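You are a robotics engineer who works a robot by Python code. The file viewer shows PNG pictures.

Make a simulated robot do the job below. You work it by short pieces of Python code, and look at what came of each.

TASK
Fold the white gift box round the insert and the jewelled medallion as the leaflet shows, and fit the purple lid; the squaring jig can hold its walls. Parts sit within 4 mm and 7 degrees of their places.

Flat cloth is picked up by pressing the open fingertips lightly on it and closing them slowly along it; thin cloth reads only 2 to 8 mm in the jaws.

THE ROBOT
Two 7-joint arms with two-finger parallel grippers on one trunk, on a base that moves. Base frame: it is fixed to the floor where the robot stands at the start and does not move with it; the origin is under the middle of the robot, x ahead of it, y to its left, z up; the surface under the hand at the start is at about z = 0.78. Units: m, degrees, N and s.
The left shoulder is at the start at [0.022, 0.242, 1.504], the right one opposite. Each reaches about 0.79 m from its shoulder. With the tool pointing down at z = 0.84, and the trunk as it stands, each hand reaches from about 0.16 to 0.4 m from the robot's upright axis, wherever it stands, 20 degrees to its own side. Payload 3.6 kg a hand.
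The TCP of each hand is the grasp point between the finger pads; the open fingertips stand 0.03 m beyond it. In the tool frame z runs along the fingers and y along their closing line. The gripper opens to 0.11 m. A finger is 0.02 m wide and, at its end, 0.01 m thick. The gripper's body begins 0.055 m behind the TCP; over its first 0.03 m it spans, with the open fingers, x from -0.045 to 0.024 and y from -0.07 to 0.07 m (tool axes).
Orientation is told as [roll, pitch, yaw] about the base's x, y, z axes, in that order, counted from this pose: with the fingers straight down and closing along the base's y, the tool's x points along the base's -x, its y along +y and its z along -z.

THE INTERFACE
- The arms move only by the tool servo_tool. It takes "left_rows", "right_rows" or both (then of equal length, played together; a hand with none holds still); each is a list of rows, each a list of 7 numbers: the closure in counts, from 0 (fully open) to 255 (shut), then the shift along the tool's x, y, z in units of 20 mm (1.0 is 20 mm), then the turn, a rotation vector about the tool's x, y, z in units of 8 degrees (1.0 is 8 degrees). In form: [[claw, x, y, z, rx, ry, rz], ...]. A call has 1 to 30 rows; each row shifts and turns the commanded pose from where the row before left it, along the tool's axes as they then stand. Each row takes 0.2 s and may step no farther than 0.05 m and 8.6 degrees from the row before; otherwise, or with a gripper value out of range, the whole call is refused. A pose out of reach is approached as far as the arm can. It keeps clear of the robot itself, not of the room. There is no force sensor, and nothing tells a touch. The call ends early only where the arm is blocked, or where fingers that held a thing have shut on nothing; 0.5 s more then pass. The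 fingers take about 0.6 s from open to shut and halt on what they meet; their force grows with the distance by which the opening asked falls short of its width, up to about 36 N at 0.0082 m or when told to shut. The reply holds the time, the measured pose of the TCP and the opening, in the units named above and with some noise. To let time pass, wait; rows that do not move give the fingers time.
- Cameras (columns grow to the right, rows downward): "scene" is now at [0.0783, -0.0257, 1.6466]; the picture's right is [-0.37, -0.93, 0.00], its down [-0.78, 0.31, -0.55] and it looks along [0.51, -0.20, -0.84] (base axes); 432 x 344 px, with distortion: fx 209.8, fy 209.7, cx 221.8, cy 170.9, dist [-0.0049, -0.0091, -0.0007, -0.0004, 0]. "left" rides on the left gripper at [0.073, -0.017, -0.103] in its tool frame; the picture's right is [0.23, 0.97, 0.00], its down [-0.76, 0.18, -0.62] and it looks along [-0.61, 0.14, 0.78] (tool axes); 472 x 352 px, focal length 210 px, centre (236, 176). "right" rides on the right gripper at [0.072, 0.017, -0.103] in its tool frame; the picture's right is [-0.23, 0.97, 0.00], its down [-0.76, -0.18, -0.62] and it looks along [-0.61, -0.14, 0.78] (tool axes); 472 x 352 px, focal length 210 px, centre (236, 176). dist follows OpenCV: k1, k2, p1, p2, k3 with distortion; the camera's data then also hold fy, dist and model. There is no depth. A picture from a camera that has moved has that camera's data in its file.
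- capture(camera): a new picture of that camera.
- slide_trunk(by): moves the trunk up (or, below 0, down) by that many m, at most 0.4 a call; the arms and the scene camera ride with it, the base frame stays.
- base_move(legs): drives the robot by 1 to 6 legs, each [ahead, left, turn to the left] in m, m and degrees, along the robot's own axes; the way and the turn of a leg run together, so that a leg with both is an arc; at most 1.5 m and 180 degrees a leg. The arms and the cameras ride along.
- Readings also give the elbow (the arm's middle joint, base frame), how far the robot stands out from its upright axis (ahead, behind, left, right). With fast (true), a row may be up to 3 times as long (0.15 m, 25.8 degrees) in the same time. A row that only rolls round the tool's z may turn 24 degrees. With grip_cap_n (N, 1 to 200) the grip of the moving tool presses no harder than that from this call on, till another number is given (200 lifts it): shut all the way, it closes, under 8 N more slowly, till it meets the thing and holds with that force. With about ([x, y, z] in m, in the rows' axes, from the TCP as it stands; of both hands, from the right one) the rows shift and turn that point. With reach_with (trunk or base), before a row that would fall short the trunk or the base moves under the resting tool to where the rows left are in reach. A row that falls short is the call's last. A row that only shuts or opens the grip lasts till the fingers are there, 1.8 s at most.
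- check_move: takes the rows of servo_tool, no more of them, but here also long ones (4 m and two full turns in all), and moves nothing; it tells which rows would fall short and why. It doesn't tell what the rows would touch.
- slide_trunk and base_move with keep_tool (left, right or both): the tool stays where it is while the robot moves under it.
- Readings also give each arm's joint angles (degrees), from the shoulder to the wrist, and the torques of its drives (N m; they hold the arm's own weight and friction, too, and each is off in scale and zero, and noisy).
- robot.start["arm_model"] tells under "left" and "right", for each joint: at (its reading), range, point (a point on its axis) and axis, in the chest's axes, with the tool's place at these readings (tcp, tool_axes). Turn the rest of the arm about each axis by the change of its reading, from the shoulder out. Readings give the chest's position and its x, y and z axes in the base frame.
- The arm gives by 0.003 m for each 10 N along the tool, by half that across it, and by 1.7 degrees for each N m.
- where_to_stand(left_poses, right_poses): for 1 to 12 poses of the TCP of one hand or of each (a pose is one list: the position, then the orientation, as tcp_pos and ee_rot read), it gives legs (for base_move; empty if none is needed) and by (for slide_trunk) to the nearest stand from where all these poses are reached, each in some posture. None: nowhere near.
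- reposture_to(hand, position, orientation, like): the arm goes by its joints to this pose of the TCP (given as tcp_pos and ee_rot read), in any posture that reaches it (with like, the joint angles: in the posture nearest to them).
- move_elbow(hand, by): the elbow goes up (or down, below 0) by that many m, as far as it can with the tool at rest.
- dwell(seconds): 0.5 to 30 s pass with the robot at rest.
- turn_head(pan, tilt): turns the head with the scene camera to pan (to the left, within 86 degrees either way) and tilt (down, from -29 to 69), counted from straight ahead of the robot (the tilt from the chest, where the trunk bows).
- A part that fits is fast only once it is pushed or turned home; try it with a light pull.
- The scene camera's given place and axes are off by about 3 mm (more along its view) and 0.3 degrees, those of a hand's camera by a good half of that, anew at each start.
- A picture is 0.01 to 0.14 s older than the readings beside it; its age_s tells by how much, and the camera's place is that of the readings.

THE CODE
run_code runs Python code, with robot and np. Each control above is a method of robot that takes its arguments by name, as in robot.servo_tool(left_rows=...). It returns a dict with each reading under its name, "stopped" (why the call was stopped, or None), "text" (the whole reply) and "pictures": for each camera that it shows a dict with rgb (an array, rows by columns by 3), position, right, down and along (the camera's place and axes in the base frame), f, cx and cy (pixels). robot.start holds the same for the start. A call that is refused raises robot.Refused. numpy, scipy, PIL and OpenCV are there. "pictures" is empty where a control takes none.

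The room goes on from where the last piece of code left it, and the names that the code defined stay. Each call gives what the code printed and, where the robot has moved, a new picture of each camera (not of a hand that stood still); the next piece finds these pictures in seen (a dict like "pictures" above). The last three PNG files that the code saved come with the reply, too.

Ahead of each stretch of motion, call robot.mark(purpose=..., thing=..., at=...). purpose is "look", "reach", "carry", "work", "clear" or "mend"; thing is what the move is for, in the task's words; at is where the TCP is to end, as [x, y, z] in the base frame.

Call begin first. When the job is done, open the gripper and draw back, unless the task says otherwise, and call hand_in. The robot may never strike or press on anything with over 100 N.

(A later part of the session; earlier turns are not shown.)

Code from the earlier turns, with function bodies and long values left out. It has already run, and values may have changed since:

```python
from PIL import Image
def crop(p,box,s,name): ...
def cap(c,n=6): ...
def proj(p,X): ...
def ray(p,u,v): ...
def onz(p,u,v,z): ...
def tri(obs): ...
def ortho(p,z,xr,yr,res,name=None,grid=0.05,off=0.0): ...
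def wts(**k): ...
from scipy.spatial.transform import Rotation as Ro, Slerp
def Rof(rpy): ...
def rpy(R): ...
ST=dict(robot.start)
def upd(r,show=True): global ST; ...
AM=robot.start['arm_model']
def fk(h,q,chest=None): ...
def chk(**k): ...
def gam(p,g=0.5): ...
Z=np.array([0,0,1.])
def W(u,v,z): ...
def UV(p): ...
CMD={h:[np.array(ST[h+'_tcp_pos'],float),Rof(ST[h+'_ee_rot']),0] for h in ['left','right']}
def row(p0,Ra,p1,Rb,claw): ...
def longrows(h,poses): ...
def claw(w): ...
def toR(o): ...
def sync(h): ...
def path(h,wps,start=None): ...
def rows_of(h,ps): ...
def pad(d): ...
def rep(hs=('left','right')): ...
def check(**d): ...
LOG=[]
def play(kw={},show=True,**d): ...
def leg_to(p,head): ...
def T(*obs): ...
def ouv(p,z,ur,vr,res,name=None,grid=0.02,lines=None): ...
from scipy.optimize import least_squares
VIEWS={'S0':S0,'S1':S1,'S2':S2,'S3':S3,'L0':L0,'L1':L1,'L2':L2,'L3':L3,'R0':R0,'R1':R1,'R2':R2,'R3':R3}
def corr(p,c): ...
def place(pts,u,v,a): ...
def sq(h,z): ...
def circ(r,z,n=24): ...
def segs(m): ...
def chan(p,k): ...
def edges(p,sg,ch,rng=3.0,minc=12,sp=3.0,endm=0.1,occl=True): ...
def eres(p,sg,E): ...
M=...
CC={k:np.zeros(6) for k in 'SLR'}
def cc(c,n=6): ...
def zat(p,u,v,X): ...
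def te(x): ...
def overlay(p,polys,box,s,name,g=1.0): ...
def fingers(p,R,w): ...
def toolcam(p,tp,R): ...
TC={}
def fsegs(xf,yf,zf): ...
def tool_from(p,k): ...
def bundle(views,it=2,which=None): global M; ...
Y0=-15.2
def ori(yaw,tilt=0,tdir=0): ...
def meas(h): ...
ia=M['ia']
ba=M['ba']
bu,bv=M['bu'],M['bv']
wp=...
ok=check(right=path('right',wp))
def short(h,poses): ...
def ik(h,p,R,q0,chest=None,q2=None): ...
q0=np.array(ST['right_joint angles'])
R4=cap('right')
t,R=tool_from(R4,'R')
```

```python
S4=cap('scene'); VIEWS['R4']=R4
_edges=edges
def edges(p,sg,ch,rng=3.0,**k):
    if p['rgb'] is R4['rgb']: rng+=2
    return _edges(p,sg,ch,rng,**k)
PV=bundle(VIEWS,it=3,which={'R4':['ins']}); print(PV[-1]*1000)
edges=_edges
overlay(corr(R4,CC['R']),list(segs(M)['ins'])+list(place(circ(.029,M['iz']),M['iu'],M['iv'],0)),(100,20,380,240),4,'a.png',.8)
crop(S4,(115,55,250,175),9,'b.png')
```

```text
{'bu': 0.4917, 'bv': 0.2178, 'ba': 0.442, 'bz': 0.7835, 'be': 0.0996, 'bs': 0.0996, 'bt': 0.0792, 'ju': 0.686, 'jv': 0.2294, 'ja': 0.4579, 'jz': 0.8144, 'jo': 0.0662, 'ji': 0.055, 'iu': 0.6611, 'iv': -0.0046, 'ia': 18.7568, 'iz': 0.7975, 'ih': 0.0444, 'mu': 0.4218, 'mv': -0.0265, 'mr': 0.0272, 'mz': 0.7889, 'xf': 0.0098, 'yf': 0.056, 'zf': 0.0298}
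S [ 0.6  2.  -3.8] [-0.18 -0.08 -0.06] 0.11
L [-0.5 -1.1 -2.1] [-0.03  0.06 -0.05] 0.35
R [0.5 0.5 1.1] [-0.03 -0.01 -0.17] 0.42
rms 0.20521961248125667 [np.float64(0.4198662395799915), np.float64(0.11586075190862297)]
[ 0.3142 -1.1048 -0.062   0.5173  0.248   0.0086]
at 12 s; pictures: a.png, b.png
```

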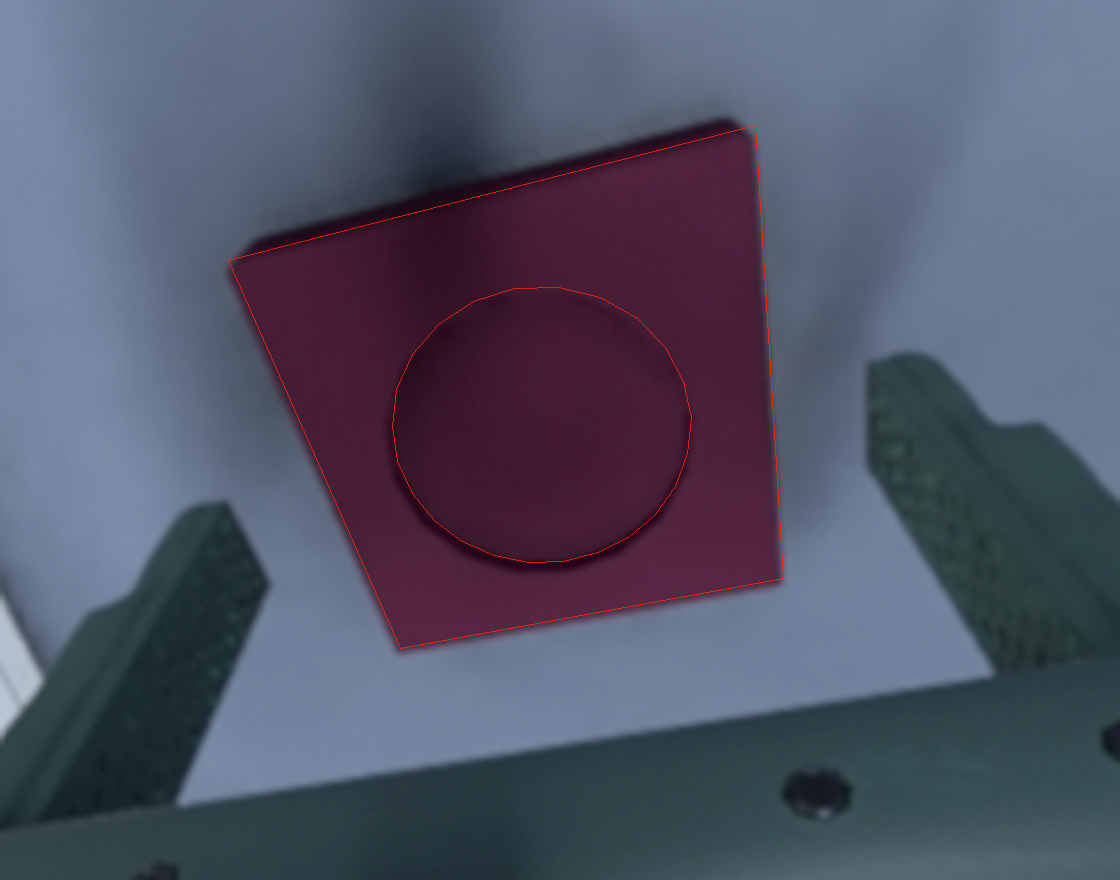

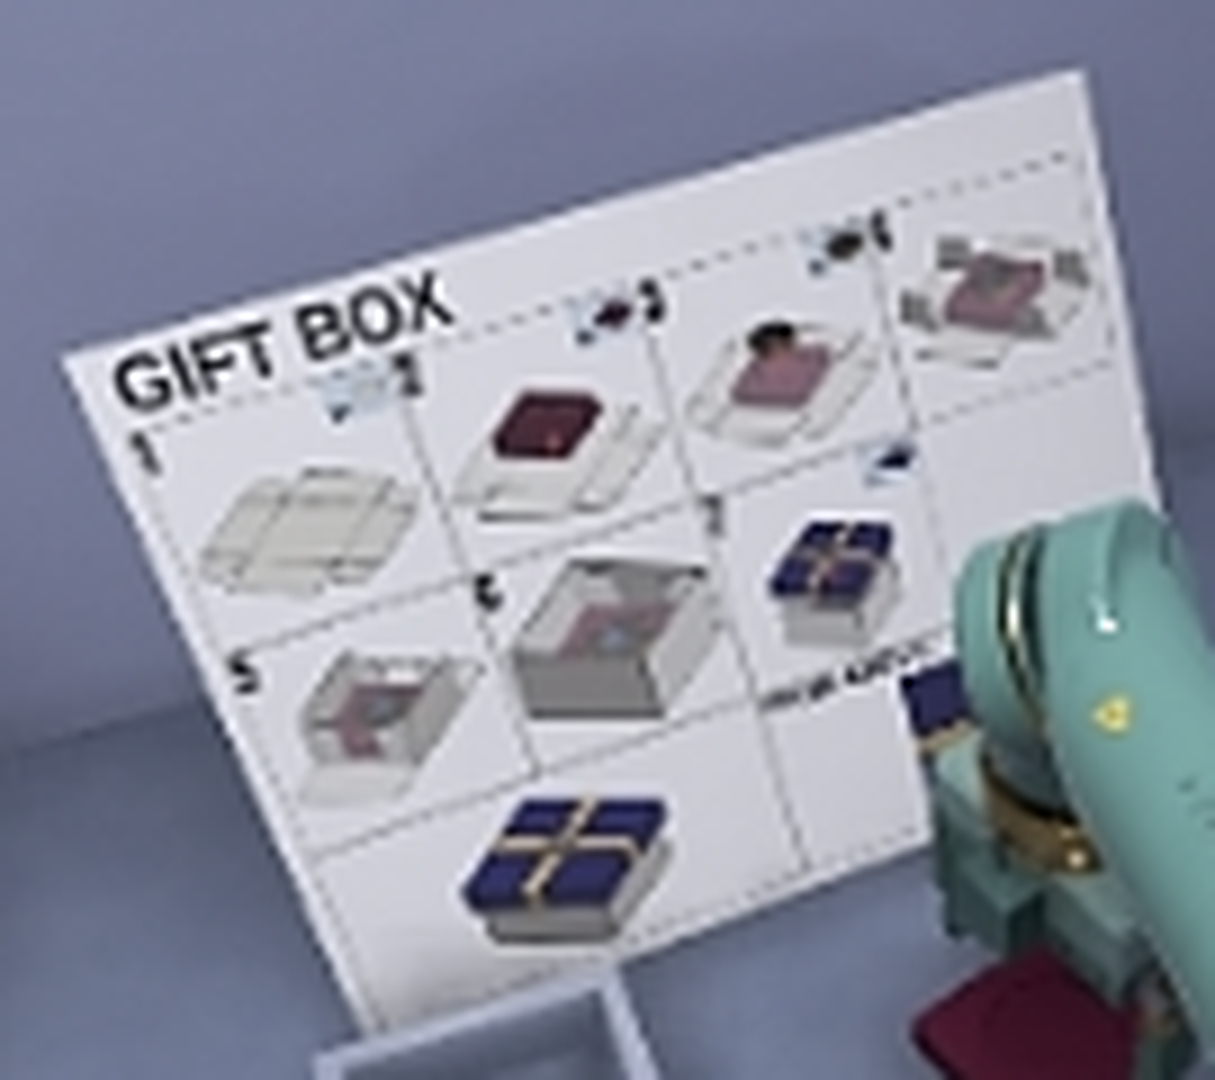

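```python
bu,bv,ba=M['bu'],M['bv'],M['ba']
g=W(.6611,-.0040,.816)
play(right=path('right',[(g,None,.10,3),(g,None,0.0,1)]),kw=dict(grip_cap_n=15))
if 0.083<ST['right_width']<0.092:
    robot.mark(purpose='carry',thing='insert',at=list(W(bu,bv,.818)))
    play(right=path('right',[(W(.657,0,.84),None,None,2),(W(.625,.03,.865),ori(ia+86),None,2),(W(.51,.19,.86),ori(ba+92),None,.04),(W(bu,bv,.828),ori(ba+90),None,3)]))
    R5=cap('right'); S5=cap('scene'); t,R=tool_from(R5,'R'); print(UV(t),rpy(R),rpy(CMD['right'][1]))
    overlay(corr(R5,CC['R']),list(segs(M)['blank']),(0,0,472,270),3,'a.png',1.0)
```

```text
right uvz [ 0.6607 -0.0044  0.8151] err mm [-0.4 -0.4 -0.9] rot [0.3, 0.0, 93.6] w 0.0888 q [33.0, -4.3, 5.6, 50.0, 144.3, 96.1, 41.2] elbow [ 0.382 -0.002  1.086]
t 13.9 chest [0.179 0.217 1.339] stopped None
note ['stopped in row 4 (right hand): the held thing left the tool; the commanded pose is now the measured one']
!! stopped in row 4 (right hand): the held thing left the tool; the commanded pose is now the measured one
left uvz [0.5894 0.4825 0.9991] err mm [ 0.1  1.  -0. ] rot [0.0, 0.1, -14.5] w 0.1099 q [25.4, 19.9, -14.8, 102.2, 101.6, -164.2, 94.8] elbow [0.333 0.561 1.079]
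right uvz [0.6271 0.0262 0.862 ] err mm [ 135.4 -191.6   34. ] rot [0.2, 0.0, 89.9] w 0.0646 q [23.8, -5.3, -1.6, 72.9, 137.0, 115.8, 40.0] elbow [0.341 0.003 1.061]
t 15.7 chest [0.177 0.216 1.339] stopped stopped in row 4 (right hand): the held thing left the tool; the commanded pose is now the measured one
[0.6271 0.0267 0.862 ] [ 0.1414 -0.0672 90.0507] [ 0.     0.    75.242]
at 16 s; pictures: scene, right, a.png
```

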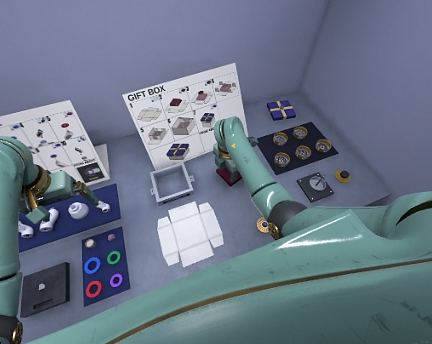

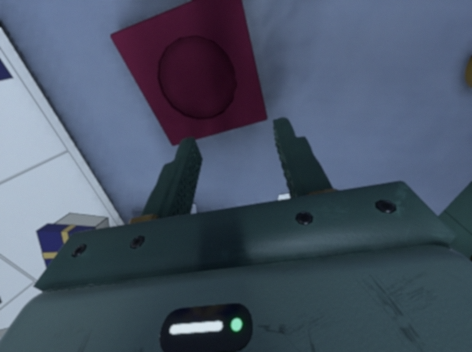

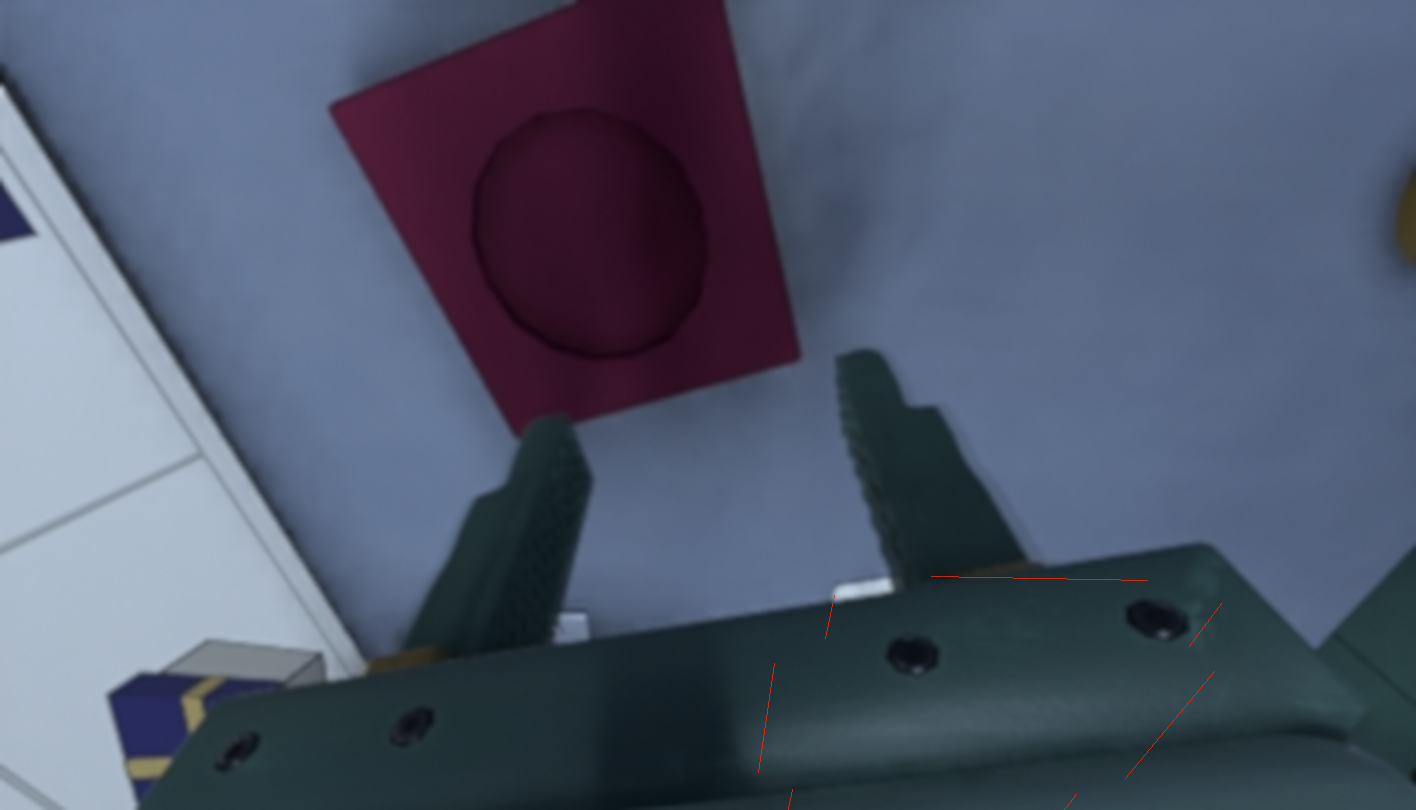

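```python
def fit(views,sgf,x0,k,rngs=(8,4,2.5),minc=20,occl=True,sgn=1,bias=0):
    x=np.array(x0,float)
    for rg in rngs:
        ob=[(p,edges(p,sgf(x),sgn*chan(p,k),rng=rg,minc=minc,occl=occl)) for p in views]; ob=[o for o in ob if len(o[1])]
        s=least_squares(lambda x:np.concatenate([eres(p,sgf(x),E)-bias for p,E in ob]),x,loss='soft_l1',f_scale=.4,x_scale='jac'); x=s.x
    print('fit',x,'n',len(s.fun),'rms',np.sqrt((s.fun**2).mean()).round(2)); return x
R5=cap('right'); p=corr(R5,CC['R'])
print([UV(onz(p,u/3,v/3,.7975)) for u,v in [(330,107),(801,358),(518,437)]])
print(UV(segs(M)['ins'][0,0]),UV(segs(M)['ins'][1,0]),UV(segs(M)['ins'][2,0]))
xi=fit([p],lambda x:place(sq(.0444,x[3]),*x[:3]),[.661,-.004,18.7,.7975],'ins')
for l,c in LOG[-3:]: print(l['text'],'\n')
overlay(p,list(segs(M)['ins']),(0,0,472,270),3,'a.png',.7)
```

```text
[array([ 0.7136, -0.0283,  0.7975]), array([0.601 , 0.0266, 0.7975]), array([0.6845, 0.0551, 0.7975])]
[ 0.7174 -0.0323  0.7975] [0.6889 0.0517 0.7975] [0.6048 0.0232 0.7975]
fit [ 0.6578 -0.0011 19.0609  0.7983] n 44 rms 0.11
time: 12.0
left_tcp_pos: [0.6951, 0.3109, 0.9993]
left_ee_rot: [0.0, 0.1, -14.5]
left_width: 0.1099
left_joint angles: [25.5, 20.2, -15.1, 102.3, 102.1, -164.2, 95.2]
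left_joint torques: [11.95, 2.45, 3.44, 4.86, -0.02, -0.01, 0.02]
left_elbow: [0.4708, 0.4533, 1.0784]
right_tcp_pos: [0.6372, -0.1786, 0.8455]
right_ee_rot: [0.3, -0.1, 93.6]
right_width: 0.11
right_joint angles: [31.3, -3.1, 2.6, 58.3, 142.7, 105.5, 37.9]
right_joint torques: [11.79, -0.28, -0.77, 5.99, -0.01, -0.26, 0.17]
right_elbow: [0.3613, -0.107, 1.0771]
right joints allow a turn about the tool's z of: [130.0, -220.0]
trunk travel left (down, up): [-0.453, 0.31]
robot x, y, heading: [0.2124, 0.1646, -14.5]
stands out: [0.567, 0.318, 0.41, 0.327]
chest position: [0.2291, 0.1621, 1.3392]
chest axes: [[0.9667, -0.2517, -0.0461], [0.252, 0.9677, 0.0001], [0.0446, -0.0117, 0.9989]]
head pan, tilt: [-21.5, 56.8] 

time: 13.9
left_tcp_pos: [0.6952, 0.311, 0.9992]
left_ee_rot: [0.0, 0.1, -14.5]
left_width: 0.1099
left_joint angles: [25.5, 20.2, -15.1, 102.3, 102.1, -164.2, 95.2]
left_joint torques: [11.91, 2.58, 3.23, 5.06, 0.03, -0.04, 0.05]
left_elbow: [0.4708, 0.4533, 1.0784]
right_tcp_pos: [0.6364, -0.1775, 0.8151]
right_ee_rot: [0.3, 0.0, 93.6]
right_width: 0.0888
right_joint angles: [33.0, -4.3, 5.6, 50.0, 144.3, 96.1, 41.2]
right_joint torques: [12.76, -0.79, -2.0, 5.51, -0.04, -0.24, 0.19]
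right_elbow: [0.3684, -0.1018, 1.0858]
right joints allow a turn about the tool's z of: [140.0, -220.0]
trunk travel left (down, up): [-0.453, 0.31]
robot x, y, heading: [0.2124, 0.1646, -14.5]
stands out: [0.558, 0.318, 0.41, 0.325]
chest position: [0.2292, 0.1621, 1.3392]
chest axes: [[0.9667, -0.2517, -0.0462], [0.252, 0.9677, 0.0], [0.0447, -0.0116, 0.9989]]
head pan, tilt: [-21.5, 56.8] 

time: 15.7
left_tcp_pos: [0.6953, 0.3111, 0.9991]
left_ee_rot: [0.0, 0.1, -14.5]
left_width: 0.1099
left_joint angles: [25.4, 19.9, -14.8, 102.2, 101.6, -164.2, 94.8]
left_joint torques: [11.78, 2.57, 3.32, 4.86, 0.05, -0.03, 0.03]
left_elbow: [0.4679, 0.4538, 1.0787]
right_tcp_pos: [0.612, -0.1391, 0.862]
right_ee_rot: [0.2, 0.0, 89.9]
right_width: 0.0646
right_joint angles: [23.8, -5.3, -1.6, 72.9, 137.0, 115.8, 40.0]
right_joint torques: [10.89, -1.24, -1.19, 5.56, 0.05, -0.25, 0.19]
right_elbow: [0.3301, -0.0867, 1.0614]
right joints allow a turn about the tool's z of: [30.0, -230.0]
trunk travel left (down, up): [-0.453, 0.31]
robot x, y, heading: [0.2124, 0.1646, -14.5]
stands out: [0.525, 0.318, 0.408, 0.3]
chest position: [0.2275, 0.162, 1.3394]
chest axes: [[0.9667, -0.2517, -0.0459], [0.252, 0.9677, -0.0001], [0.0444, -0.0115, 0.9989]]
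head pan, tilt: [-21.5, 56.8]
stopped in row 4 (right hand): the held thing left the tool; the commanded pose is now the measured one
at 18 s; pictures: a.png
```

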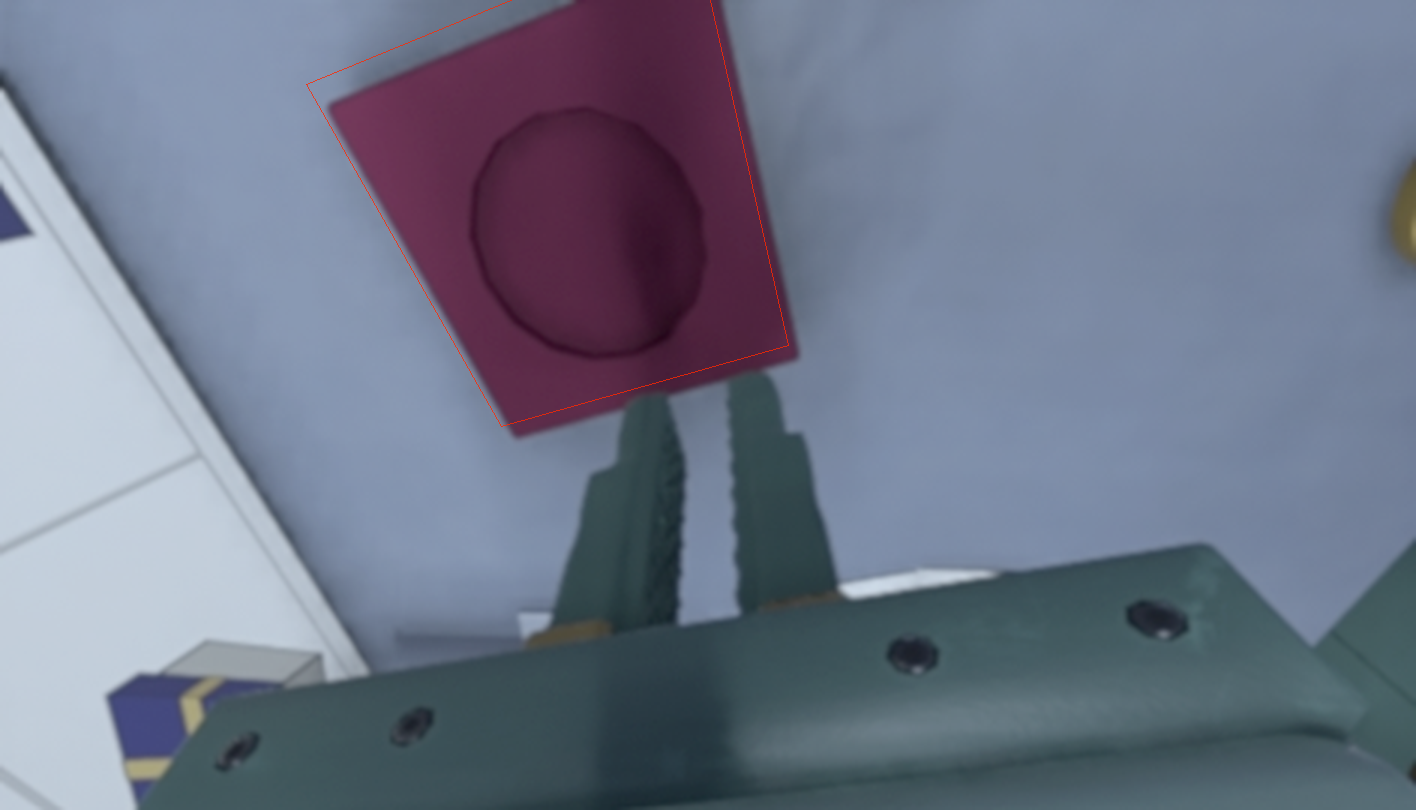

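```python
t,R=meas('right'); CMD['right']=[t,R,0.]
robot.mark(purpose='mend',thing='insert',at=list(W(.6578,-.0011,.8145)))
o=ori(19.0+90)
play(right=path('right',[(W(.655,.001,.842),o,.11,4),(W(.6580,-.0011,.8145),o,.11,3),(None,None,.081,1)]),kw=dict(grip_cap_n=200))
Ra=cap('right',3)
robot.mark(purpose='carry',thing='insert',at=list(W(bu,bv,.816)))
play(right=path('right',[(W(.6580,-.0011,.830),o,None,3)]))
Rb=cap('right',3)
for q in (Ra,Rb):
    t,R=tool_from(q,'R'); print(UV(t))
    xi=fit([corr(q,CC['R'])],lambda x:place(sq(.0444,x[3]),*x[:3]),[.658,-.001,19,t[2]-.016],'ins')
```

```text
right uvz [ 0.6563 -0.0022  0.8149] err mm [-1.7 -1.1  0.4] rot [-0.3, 0.0, 93.9] w 0.0884 q [31.6, -4.8, 6.1, 52.0, 143.6, 96.2, 40.6] elbow [ 0.377 -0.002  1.081]
t 20.8 chest [0.177 0.216 1.339] stopped None
right uvz [ 0.6569 -0.0031  0.8306] err mm [-1.1 -2.   0.6] rot [-0.3, 0.0, 93.9] w 0.0883 q [30.6, -4.6, 5.0, 56.6, 142.2, 101.1, 38.7] elbow [ 0.37  -0.002  1.077]
t 21.8 chest [0.177 0.216 1.339] stopped None
[ 0.6572 -0.0033  0.8169]
fit [ 0.6572 -0.0026 18.7963  0.7997] n 27 rms 0.14
[ 0.6564 -0.0023  0.8313]
fit [ 0.6627 -0.0199 18.8803  0.8137] n 15 rms 0.1
at 22 s; pictures: scene, right
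```

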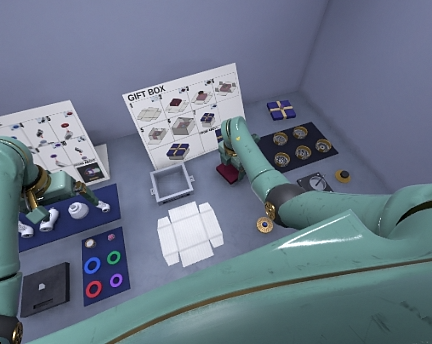

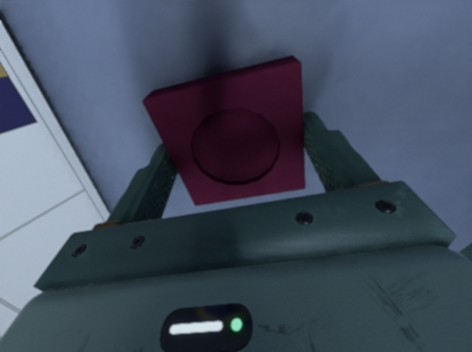

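```python
def intool(p,k):
    q=dict(TC[k]); q['rgb']=p['rgb']; return corr(q,CC[k])
def sqt(x,h=.0444):
    R=Ro.from_euler('zy',[x[3],x[4] if len(x)>4 else 0],degrees=True).as_matrix()
    return np.array([s[::-1] for s in sq(h,0)])@R.T+x[:3]
ims=[]
for q in (Ra,Rb):
    p=intool(q,'R'); xt=fit([p],sqt,[0,0,.017,0,0],'ins',minc=10)
    ims.append(overlay(p,list(sqt(xt)),(125,40,345,220),3,None,.7))
def side(ims,name):
    I=Image.new('RGB',(sum(a.width for a in ims),max(a.height for a in ims))); x=0
    for a in ims: I.paste(a,(x,0)); x+=a.width
    I.save(name)
side(ims,'a.png')
```

```text
fit [ 0.0025  0.0001  0.016   0.2253 -2.7159] n 40 rms 0.65
fit [ 0.0027  0.0001  0.0162  0.212  -3.1156] n 42 rms 0.66
at 22 s; pictures: a.png
```

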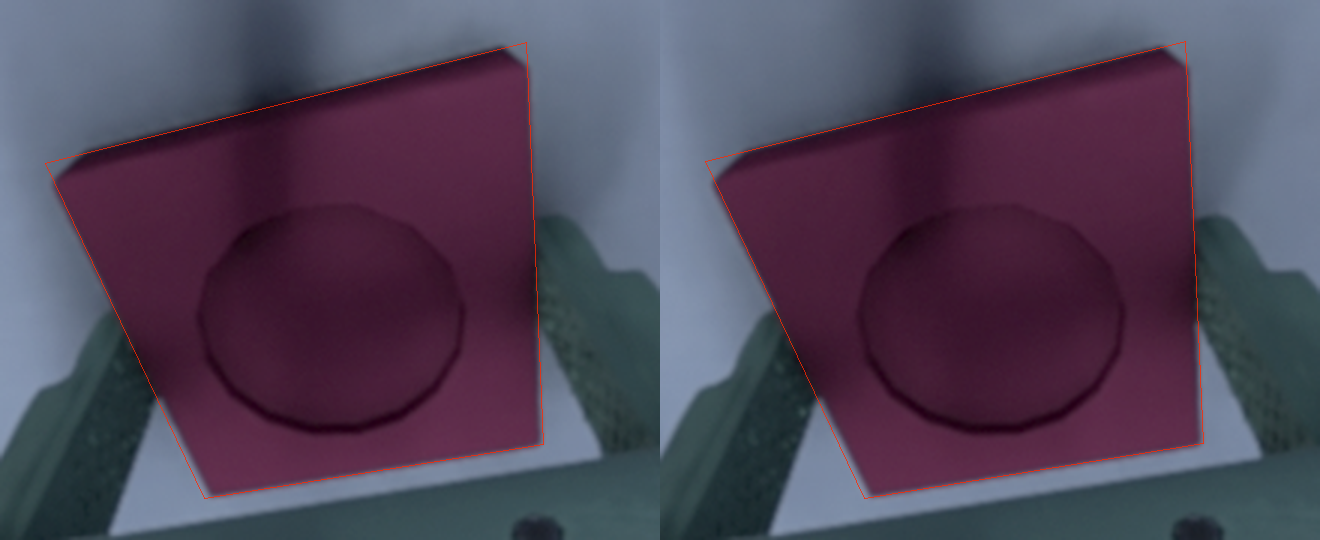

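```python
p=intool(Rb,'R')
for z in (.016,.017,.018):
    c=np.array([onz(p,125+u/3,40+v/3,z) for u,v in [(53,181),(527,66),(541,444),(211,496)]]); print(z,c.mean(0),np.linalg.norm(c-np.roll(c,1,0),axis=1))
CMD['right'][0]=CMD['right'][0]+W(-.0012,-.0014,.0008); CMD['right'][1]=Ro.from_euler('xyz',[-.3,0,.1],degrees=True).as_matrix()@CMD['right'][1]
play(right=path('right',[(W(.635,.022,.862),ori(ia+86),None,3),(W(.515,.185,.858),ori(ba+92),None,.03),(W(bu,bv,.826),ori(ba+90),None,4)]))
R5=cap('right'); S5=cap('scene'); t,R=tool_from(R5,'R'); print(UV(t),rpy(R),rpy(CMD['right'][1]))
overlay(corr(R5,CC['R']),list(segs(M)['blank']),(0,0,472,270),3,'a.png',1.0)
```

```text
0.016 [0.0002 0.0003 0.016 ] [0.0872 0.0874 0.0875 0.0878]
0.017 [-0.0004  0.0002  0.017 ] [0.0879 0.0881 0.0882 0.0886]
0.018 [-0.001   0.0001  0.018 ] [0.0887 0.0888 0.089  0.0893]
right uvz [0.4915 0.2188 0.8242] err mm [-0.1  1.  -1.8] rot [-0.4, -0.3, 75.1] w 0.0883 q [13.3, -4.9, -42.4, 79.6, 148.1, 109.9, 97.3] elbow [0.279 0.021 1.04 ]
t 24.9 chest [0.177 0.216 1.34 ] stopped None
[0.4915 0.2189 0.8257] [-0.3956 -0.3101 75.2525] [ 0.     0.    75.242]
at 25 s; pictures: scene, right, a.png
```

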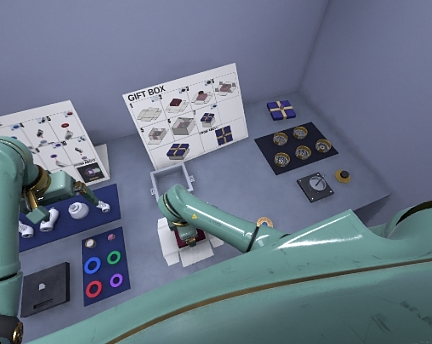

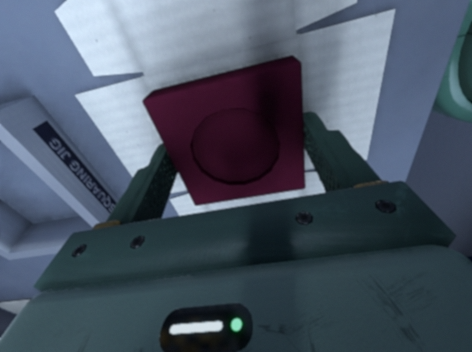

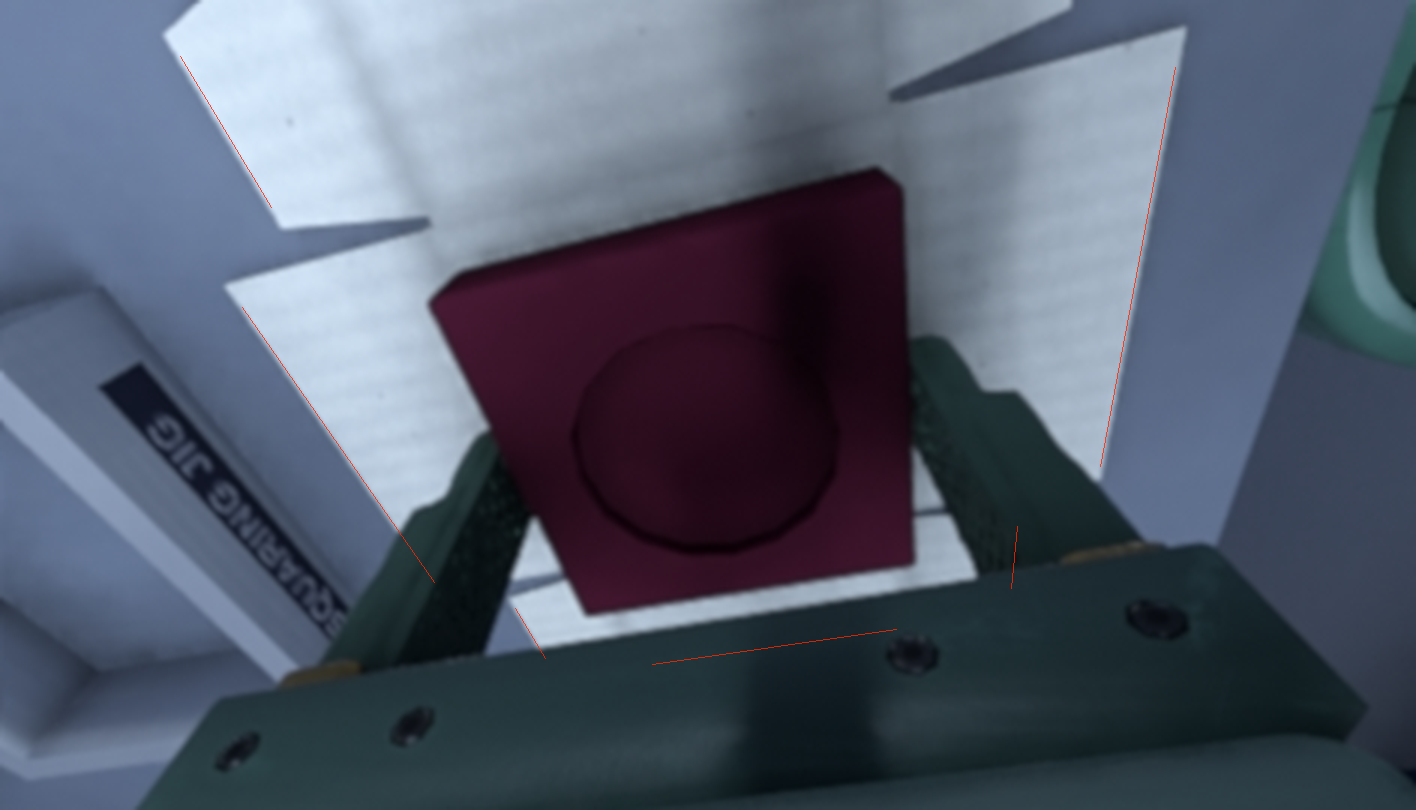

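```python
BG=dict(e=.0998,s=.0998,t=.0795,w=.0497,ti=.0555,to=.090)
def bsegs(x,g=None,parts='all'):
    g=g or BG; z=x[3]; e,s,t,w=g['e'],g['s'],g['t'],g['w']
    b=[((e,-.045,z),(e,.045,z)),((.095,w,z),(.062,w,z)),((.062,-w,z),(.095,-w,z))]
    if parts!='ends': b+=[((.043,s,z),(-.043,s,z))]
    if parts=='all': b+=[((t,.060,z),(t,.088,z)),((t,-.088,z),(t,-.060,z))]
    b=np.array(b); b=np.concatenate([b,b*[-1,-1,1]])
    return place(b,*x[:3])
p=corr(R5,CC['R'])
xb=fit([p],lambda x:bsegs(x,dict(BG,w=x[4])),[bu,bv,ba,.783,.0497],'b',rngs=(4,2.5),bias=.4)
t,R=tool_from(R5,'R'); print('insert centre',UV(t+R@[-.0006,.0002,.032]))
for n in ['L0','L1','L2']:
    fit([corr(VIEWS[n],CC['L'])],lambda x:bsegs(x,dict(BG,w=x[4])),[bu,bv,ba,.783,.0497],'b',rngs=(2.5,2.),bias=.35)
ouv(p,xb[3],(0.38,0.61),(0.10,0.34),0.00025,'a.png')
```

```text
fit [0.4915 0.2169 0.5745 0.7837 0.0497] n 74 rms 0.06
insert centre [0.4916 0.2196 0.7937]
fit [0.4919 0.219  0.515  0.7822 0.0497] n 81 rms 0.08
fit [0.4924 0.2168 0.5038 0.7826 0.0497] n 89 rms 0.07
fit [0.4914 0.2176 0.4931 0.7822 0.0498] n 85 rms 0.09
at 25 s; pictures: a.png
```

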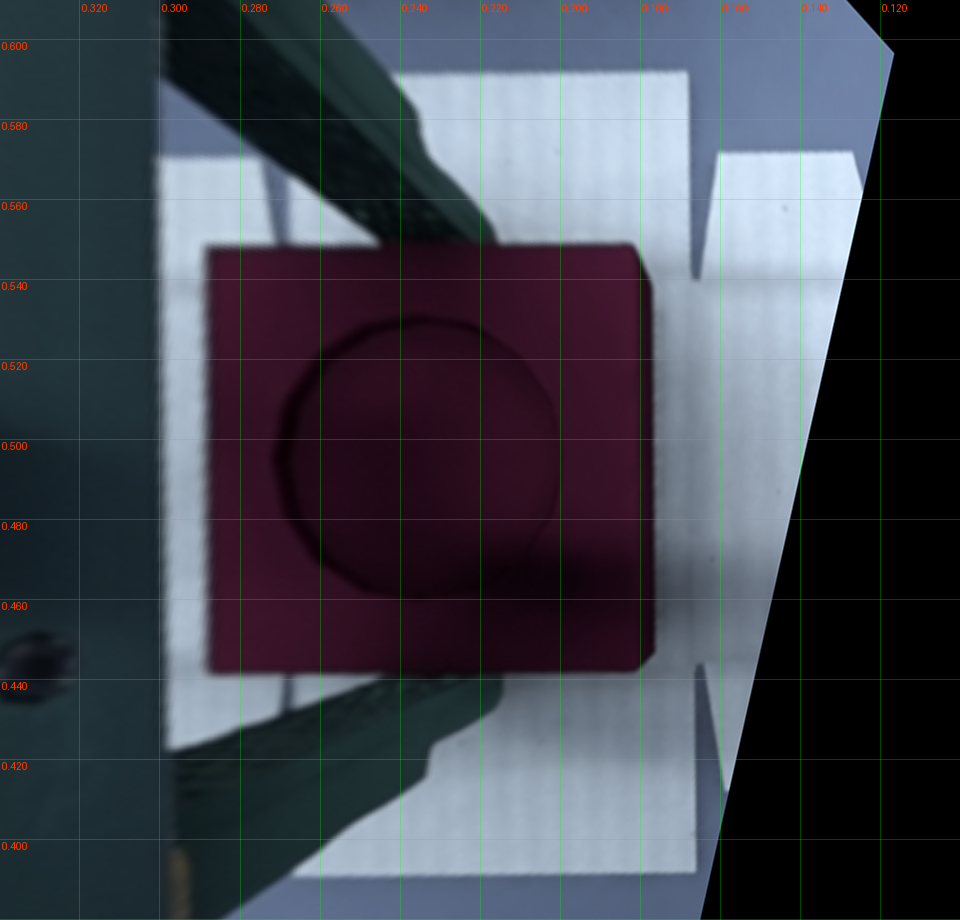

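```python
def fixrot(h,e): CMD[h][1]=Ro.from_euler('xyz',e,degrees=True).as_matrix()@CMD[h][1]
fixrot('right',[-.3,-.25,0])
play(right=path('right',[(W(bu-.0002,bv-.0027,.820),ori(90.55),None,2),(W(bu-.0002,bv-.0027,.8162),None,None,2)]))
R6=cap('right'); p=corr(R6,CC['R']); t,R=tool_from(R6,'R'); print(UV(t),rpy(R))
xb=fit([p],bsegs,[bu,bv,ba,.783],'b',rngs=(4,2.5),bias=.4)
print('insert centre',UV(t+R@[-.0006,.0002,.032]))
side([overlay(intool(q,'R'),list(sqt([-.0006,.0002,.0174,0.2],.0442)),(125,40,345,220),3,None,.6) for q in (R5,R6)],'a.png')
```

```text
right uvz [0.4921 0.2157 0.8166] err mm [0.6 0.6 0.4] rot [-0.2, -0.3, 75.0] w 0.0883 q [12.9, -5.2, -41.4, 78.3, 148.5, 108.2, 97.3] elbow [0.277 0.025 1.038]
t 25.9 chest [0.178 0.217 1.339] stopped None
[0.4907 0.2164 0.8189] [-0.1844 -0.3854 75.0065]
fit [0.491  0.2179 0.4878 0.7842] n 70 rms 0.07
insert centre [0.4906 0.2173 0.7869]
at 26 s; pictures: scene, right, a.png
```

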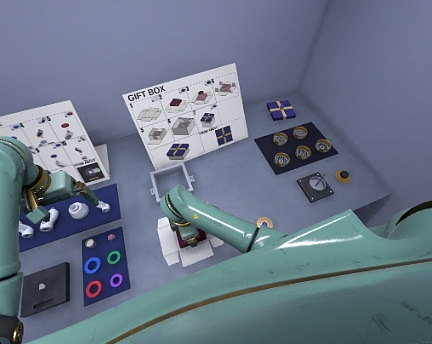

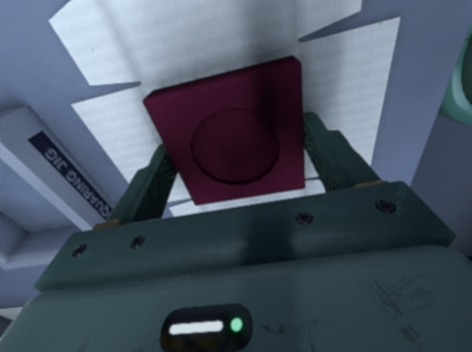

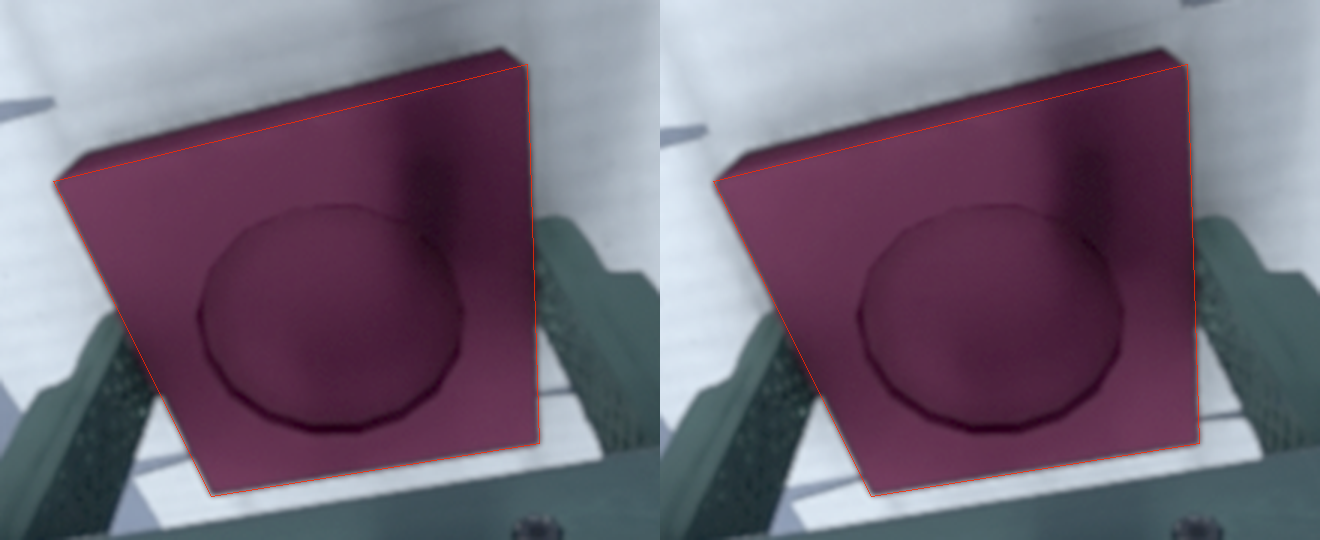

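```python
p=intool(R6,'R')
for z in (.032,.034,.036):
    c=np.array([onz(p,125+u/3,40+v/3,z) for u,v in [(84,154),(502,47)]]); print(z,c.mean(0),np.linalg.norm(c[0]-c[1]))
mu,mv=M['mu'],M['mv']
robot.mark(purpose='clear',thing='insert',at=list(W(bu,bv-.01,.85)))
p1=path('right',[(None,None,.104,1),(W(bu,bv-.004,.845),None,None,2)])
p2=path('right',[(W(bu-.015,bv-.04,.862),None,.10,1),(W(mu+.005,mv+.02,.855),None,.078,.04),(W(mu,mv,.830),ori(90),.075,3)],start=p1[-1])
assert check(right=p1+p2)
play(right=p1,show=False)
R7=cap('right')
robot.mark(purpose='reach',thing='jewelled medallion',at=list(W(mu,mv,.813)))
play(right=p2)
R8=cap('right'); S8=cap('scene'); t,R=tool_from(R8,'R'); print(UV(t),rpy(R))
p=corr(R8,CC['R'])
xm=fit([p],lambda x:place(circ(.0272,x[2]),x[0],x[1],0),[mu,mv,.788],'med',bias=.4)
overlay(p,list(place(circ(.0272,xm[2]),xm[0],xm[1],0)),(140,60,330,200),6,'a.png',.8)
p=corr(R7,CC['R']); xb=fit([p],bsegs,[bu,bv,ba,.783],'b',rngs=(4,2.5),bias=.4)
overlay(p,list(bsegs(xb))+list(place(sq(.0442,xb[3]+.016),*xb[:3])),(40,0,400,240),3.5,'b.png',.8)
```

```text
0.032 [0.0442 0.0004 0.032 ] 0.08566432354564694
0.034 [0.0438 0.0002 0.034 ] 0.08693559432163703
0.036 [ 0.0433 -0.0001  0.036 ] 0.0882068650976271
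right uvz [ 0.4211 -0.0248  0.8272] err mm [-0.6  1.6 -2.8] rot [0.3, -0.3, 74.7] w 0.0751 q [-14.7, 9.4, -6.5, 110.5, 150.4, 112.9, 62.9] elbow [ 0.137 -0.075  1.036]
t 29.5 chest [0.179 0.217 1.34 ] stopped None
[ 0.4212 -0.026   0.8283] [ 0.2997 -0.4145 74.7968]
fit [ 0.4218 -0.0268  0.7894] n 37 rms 0.22
fit [0.4915 0.2167 0.4901 0.7847] n 82 rms 0.08
at 30 s; pictures: scene, right, a.png, b.png
```

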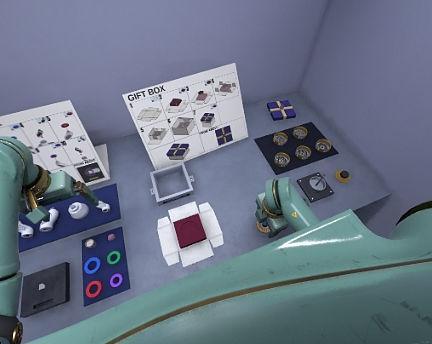

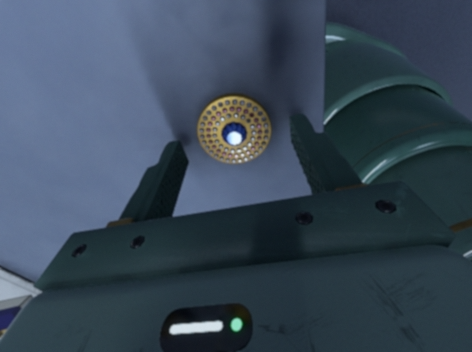

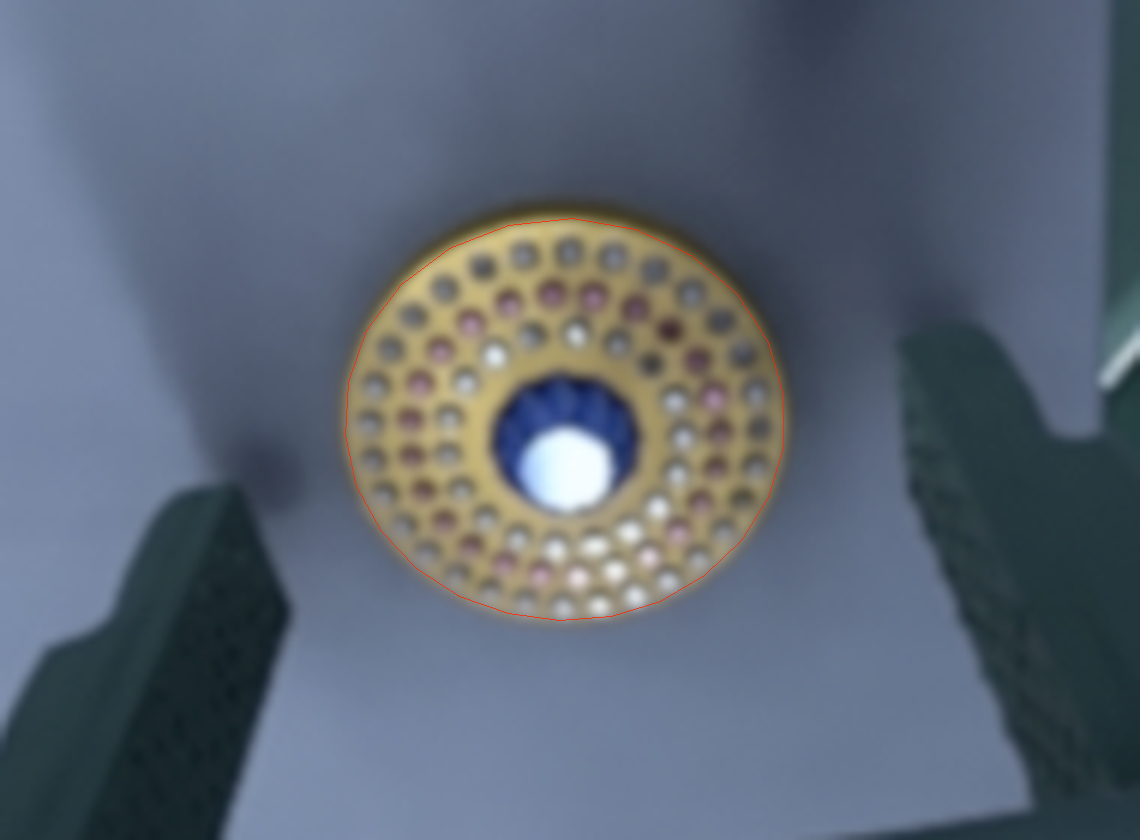

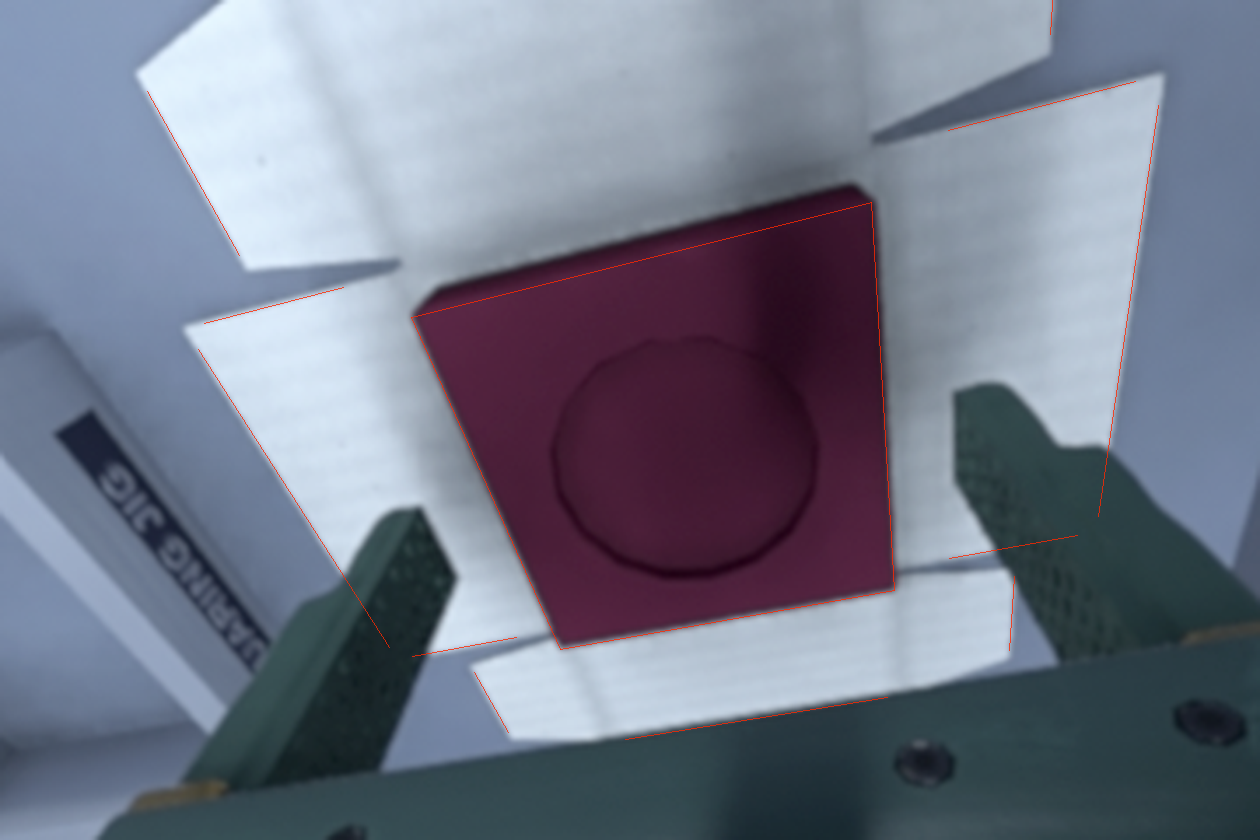

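```python
play(right=path('right',[(W(mu+.0004,mv-.0006,.8148),None,.066,3)]))
R9=cap('right'); t,R=tool_from(R9,'R'); print(UV(t),rpy(R))
p=corr(R9,CC['R'])
xm=fit([p],lambda x:place(circ(.0272,x[2]),x[0],x[1],0),[mu,mv,.7885],'med',bias=.4); print(UV(t)-xm)
overlay(p,list(place(circ(.0272,xm[2]),xm[0],xm[1],0))+list(place(circ(.0272,xm[2]-.006),xm[0],xm[1],0)),(160,70,320,190),7,'a.png',.7)
crop(gam(R8,.7),(250,0,472,260),4,'b.png')
```

```text
right uvz [ 0.4215 -0.0267  0.8123] err mm [-0.7  0.4 -2.5] rot [0.4, -0.4, 74.7] w 0.0663 q [-14.4, 7.8, -5.6, 107.3, 151.1, 109.3, 63.1] elbow [ 0.137 -0.066  1.036]
t 30.5 chest [0.179 0.217 1.34 ] stopped None
[ 0.4216 -0.026   0.8138] [ 0.4766 -0.4791 74.78  ]
fit [ 0.4225 -0.0226  0.7772] n 34 rms 0.76
[-0.0009 -0.0034  0.0366]
at 31 s; pictures: scene, right, a.png, b.png
```

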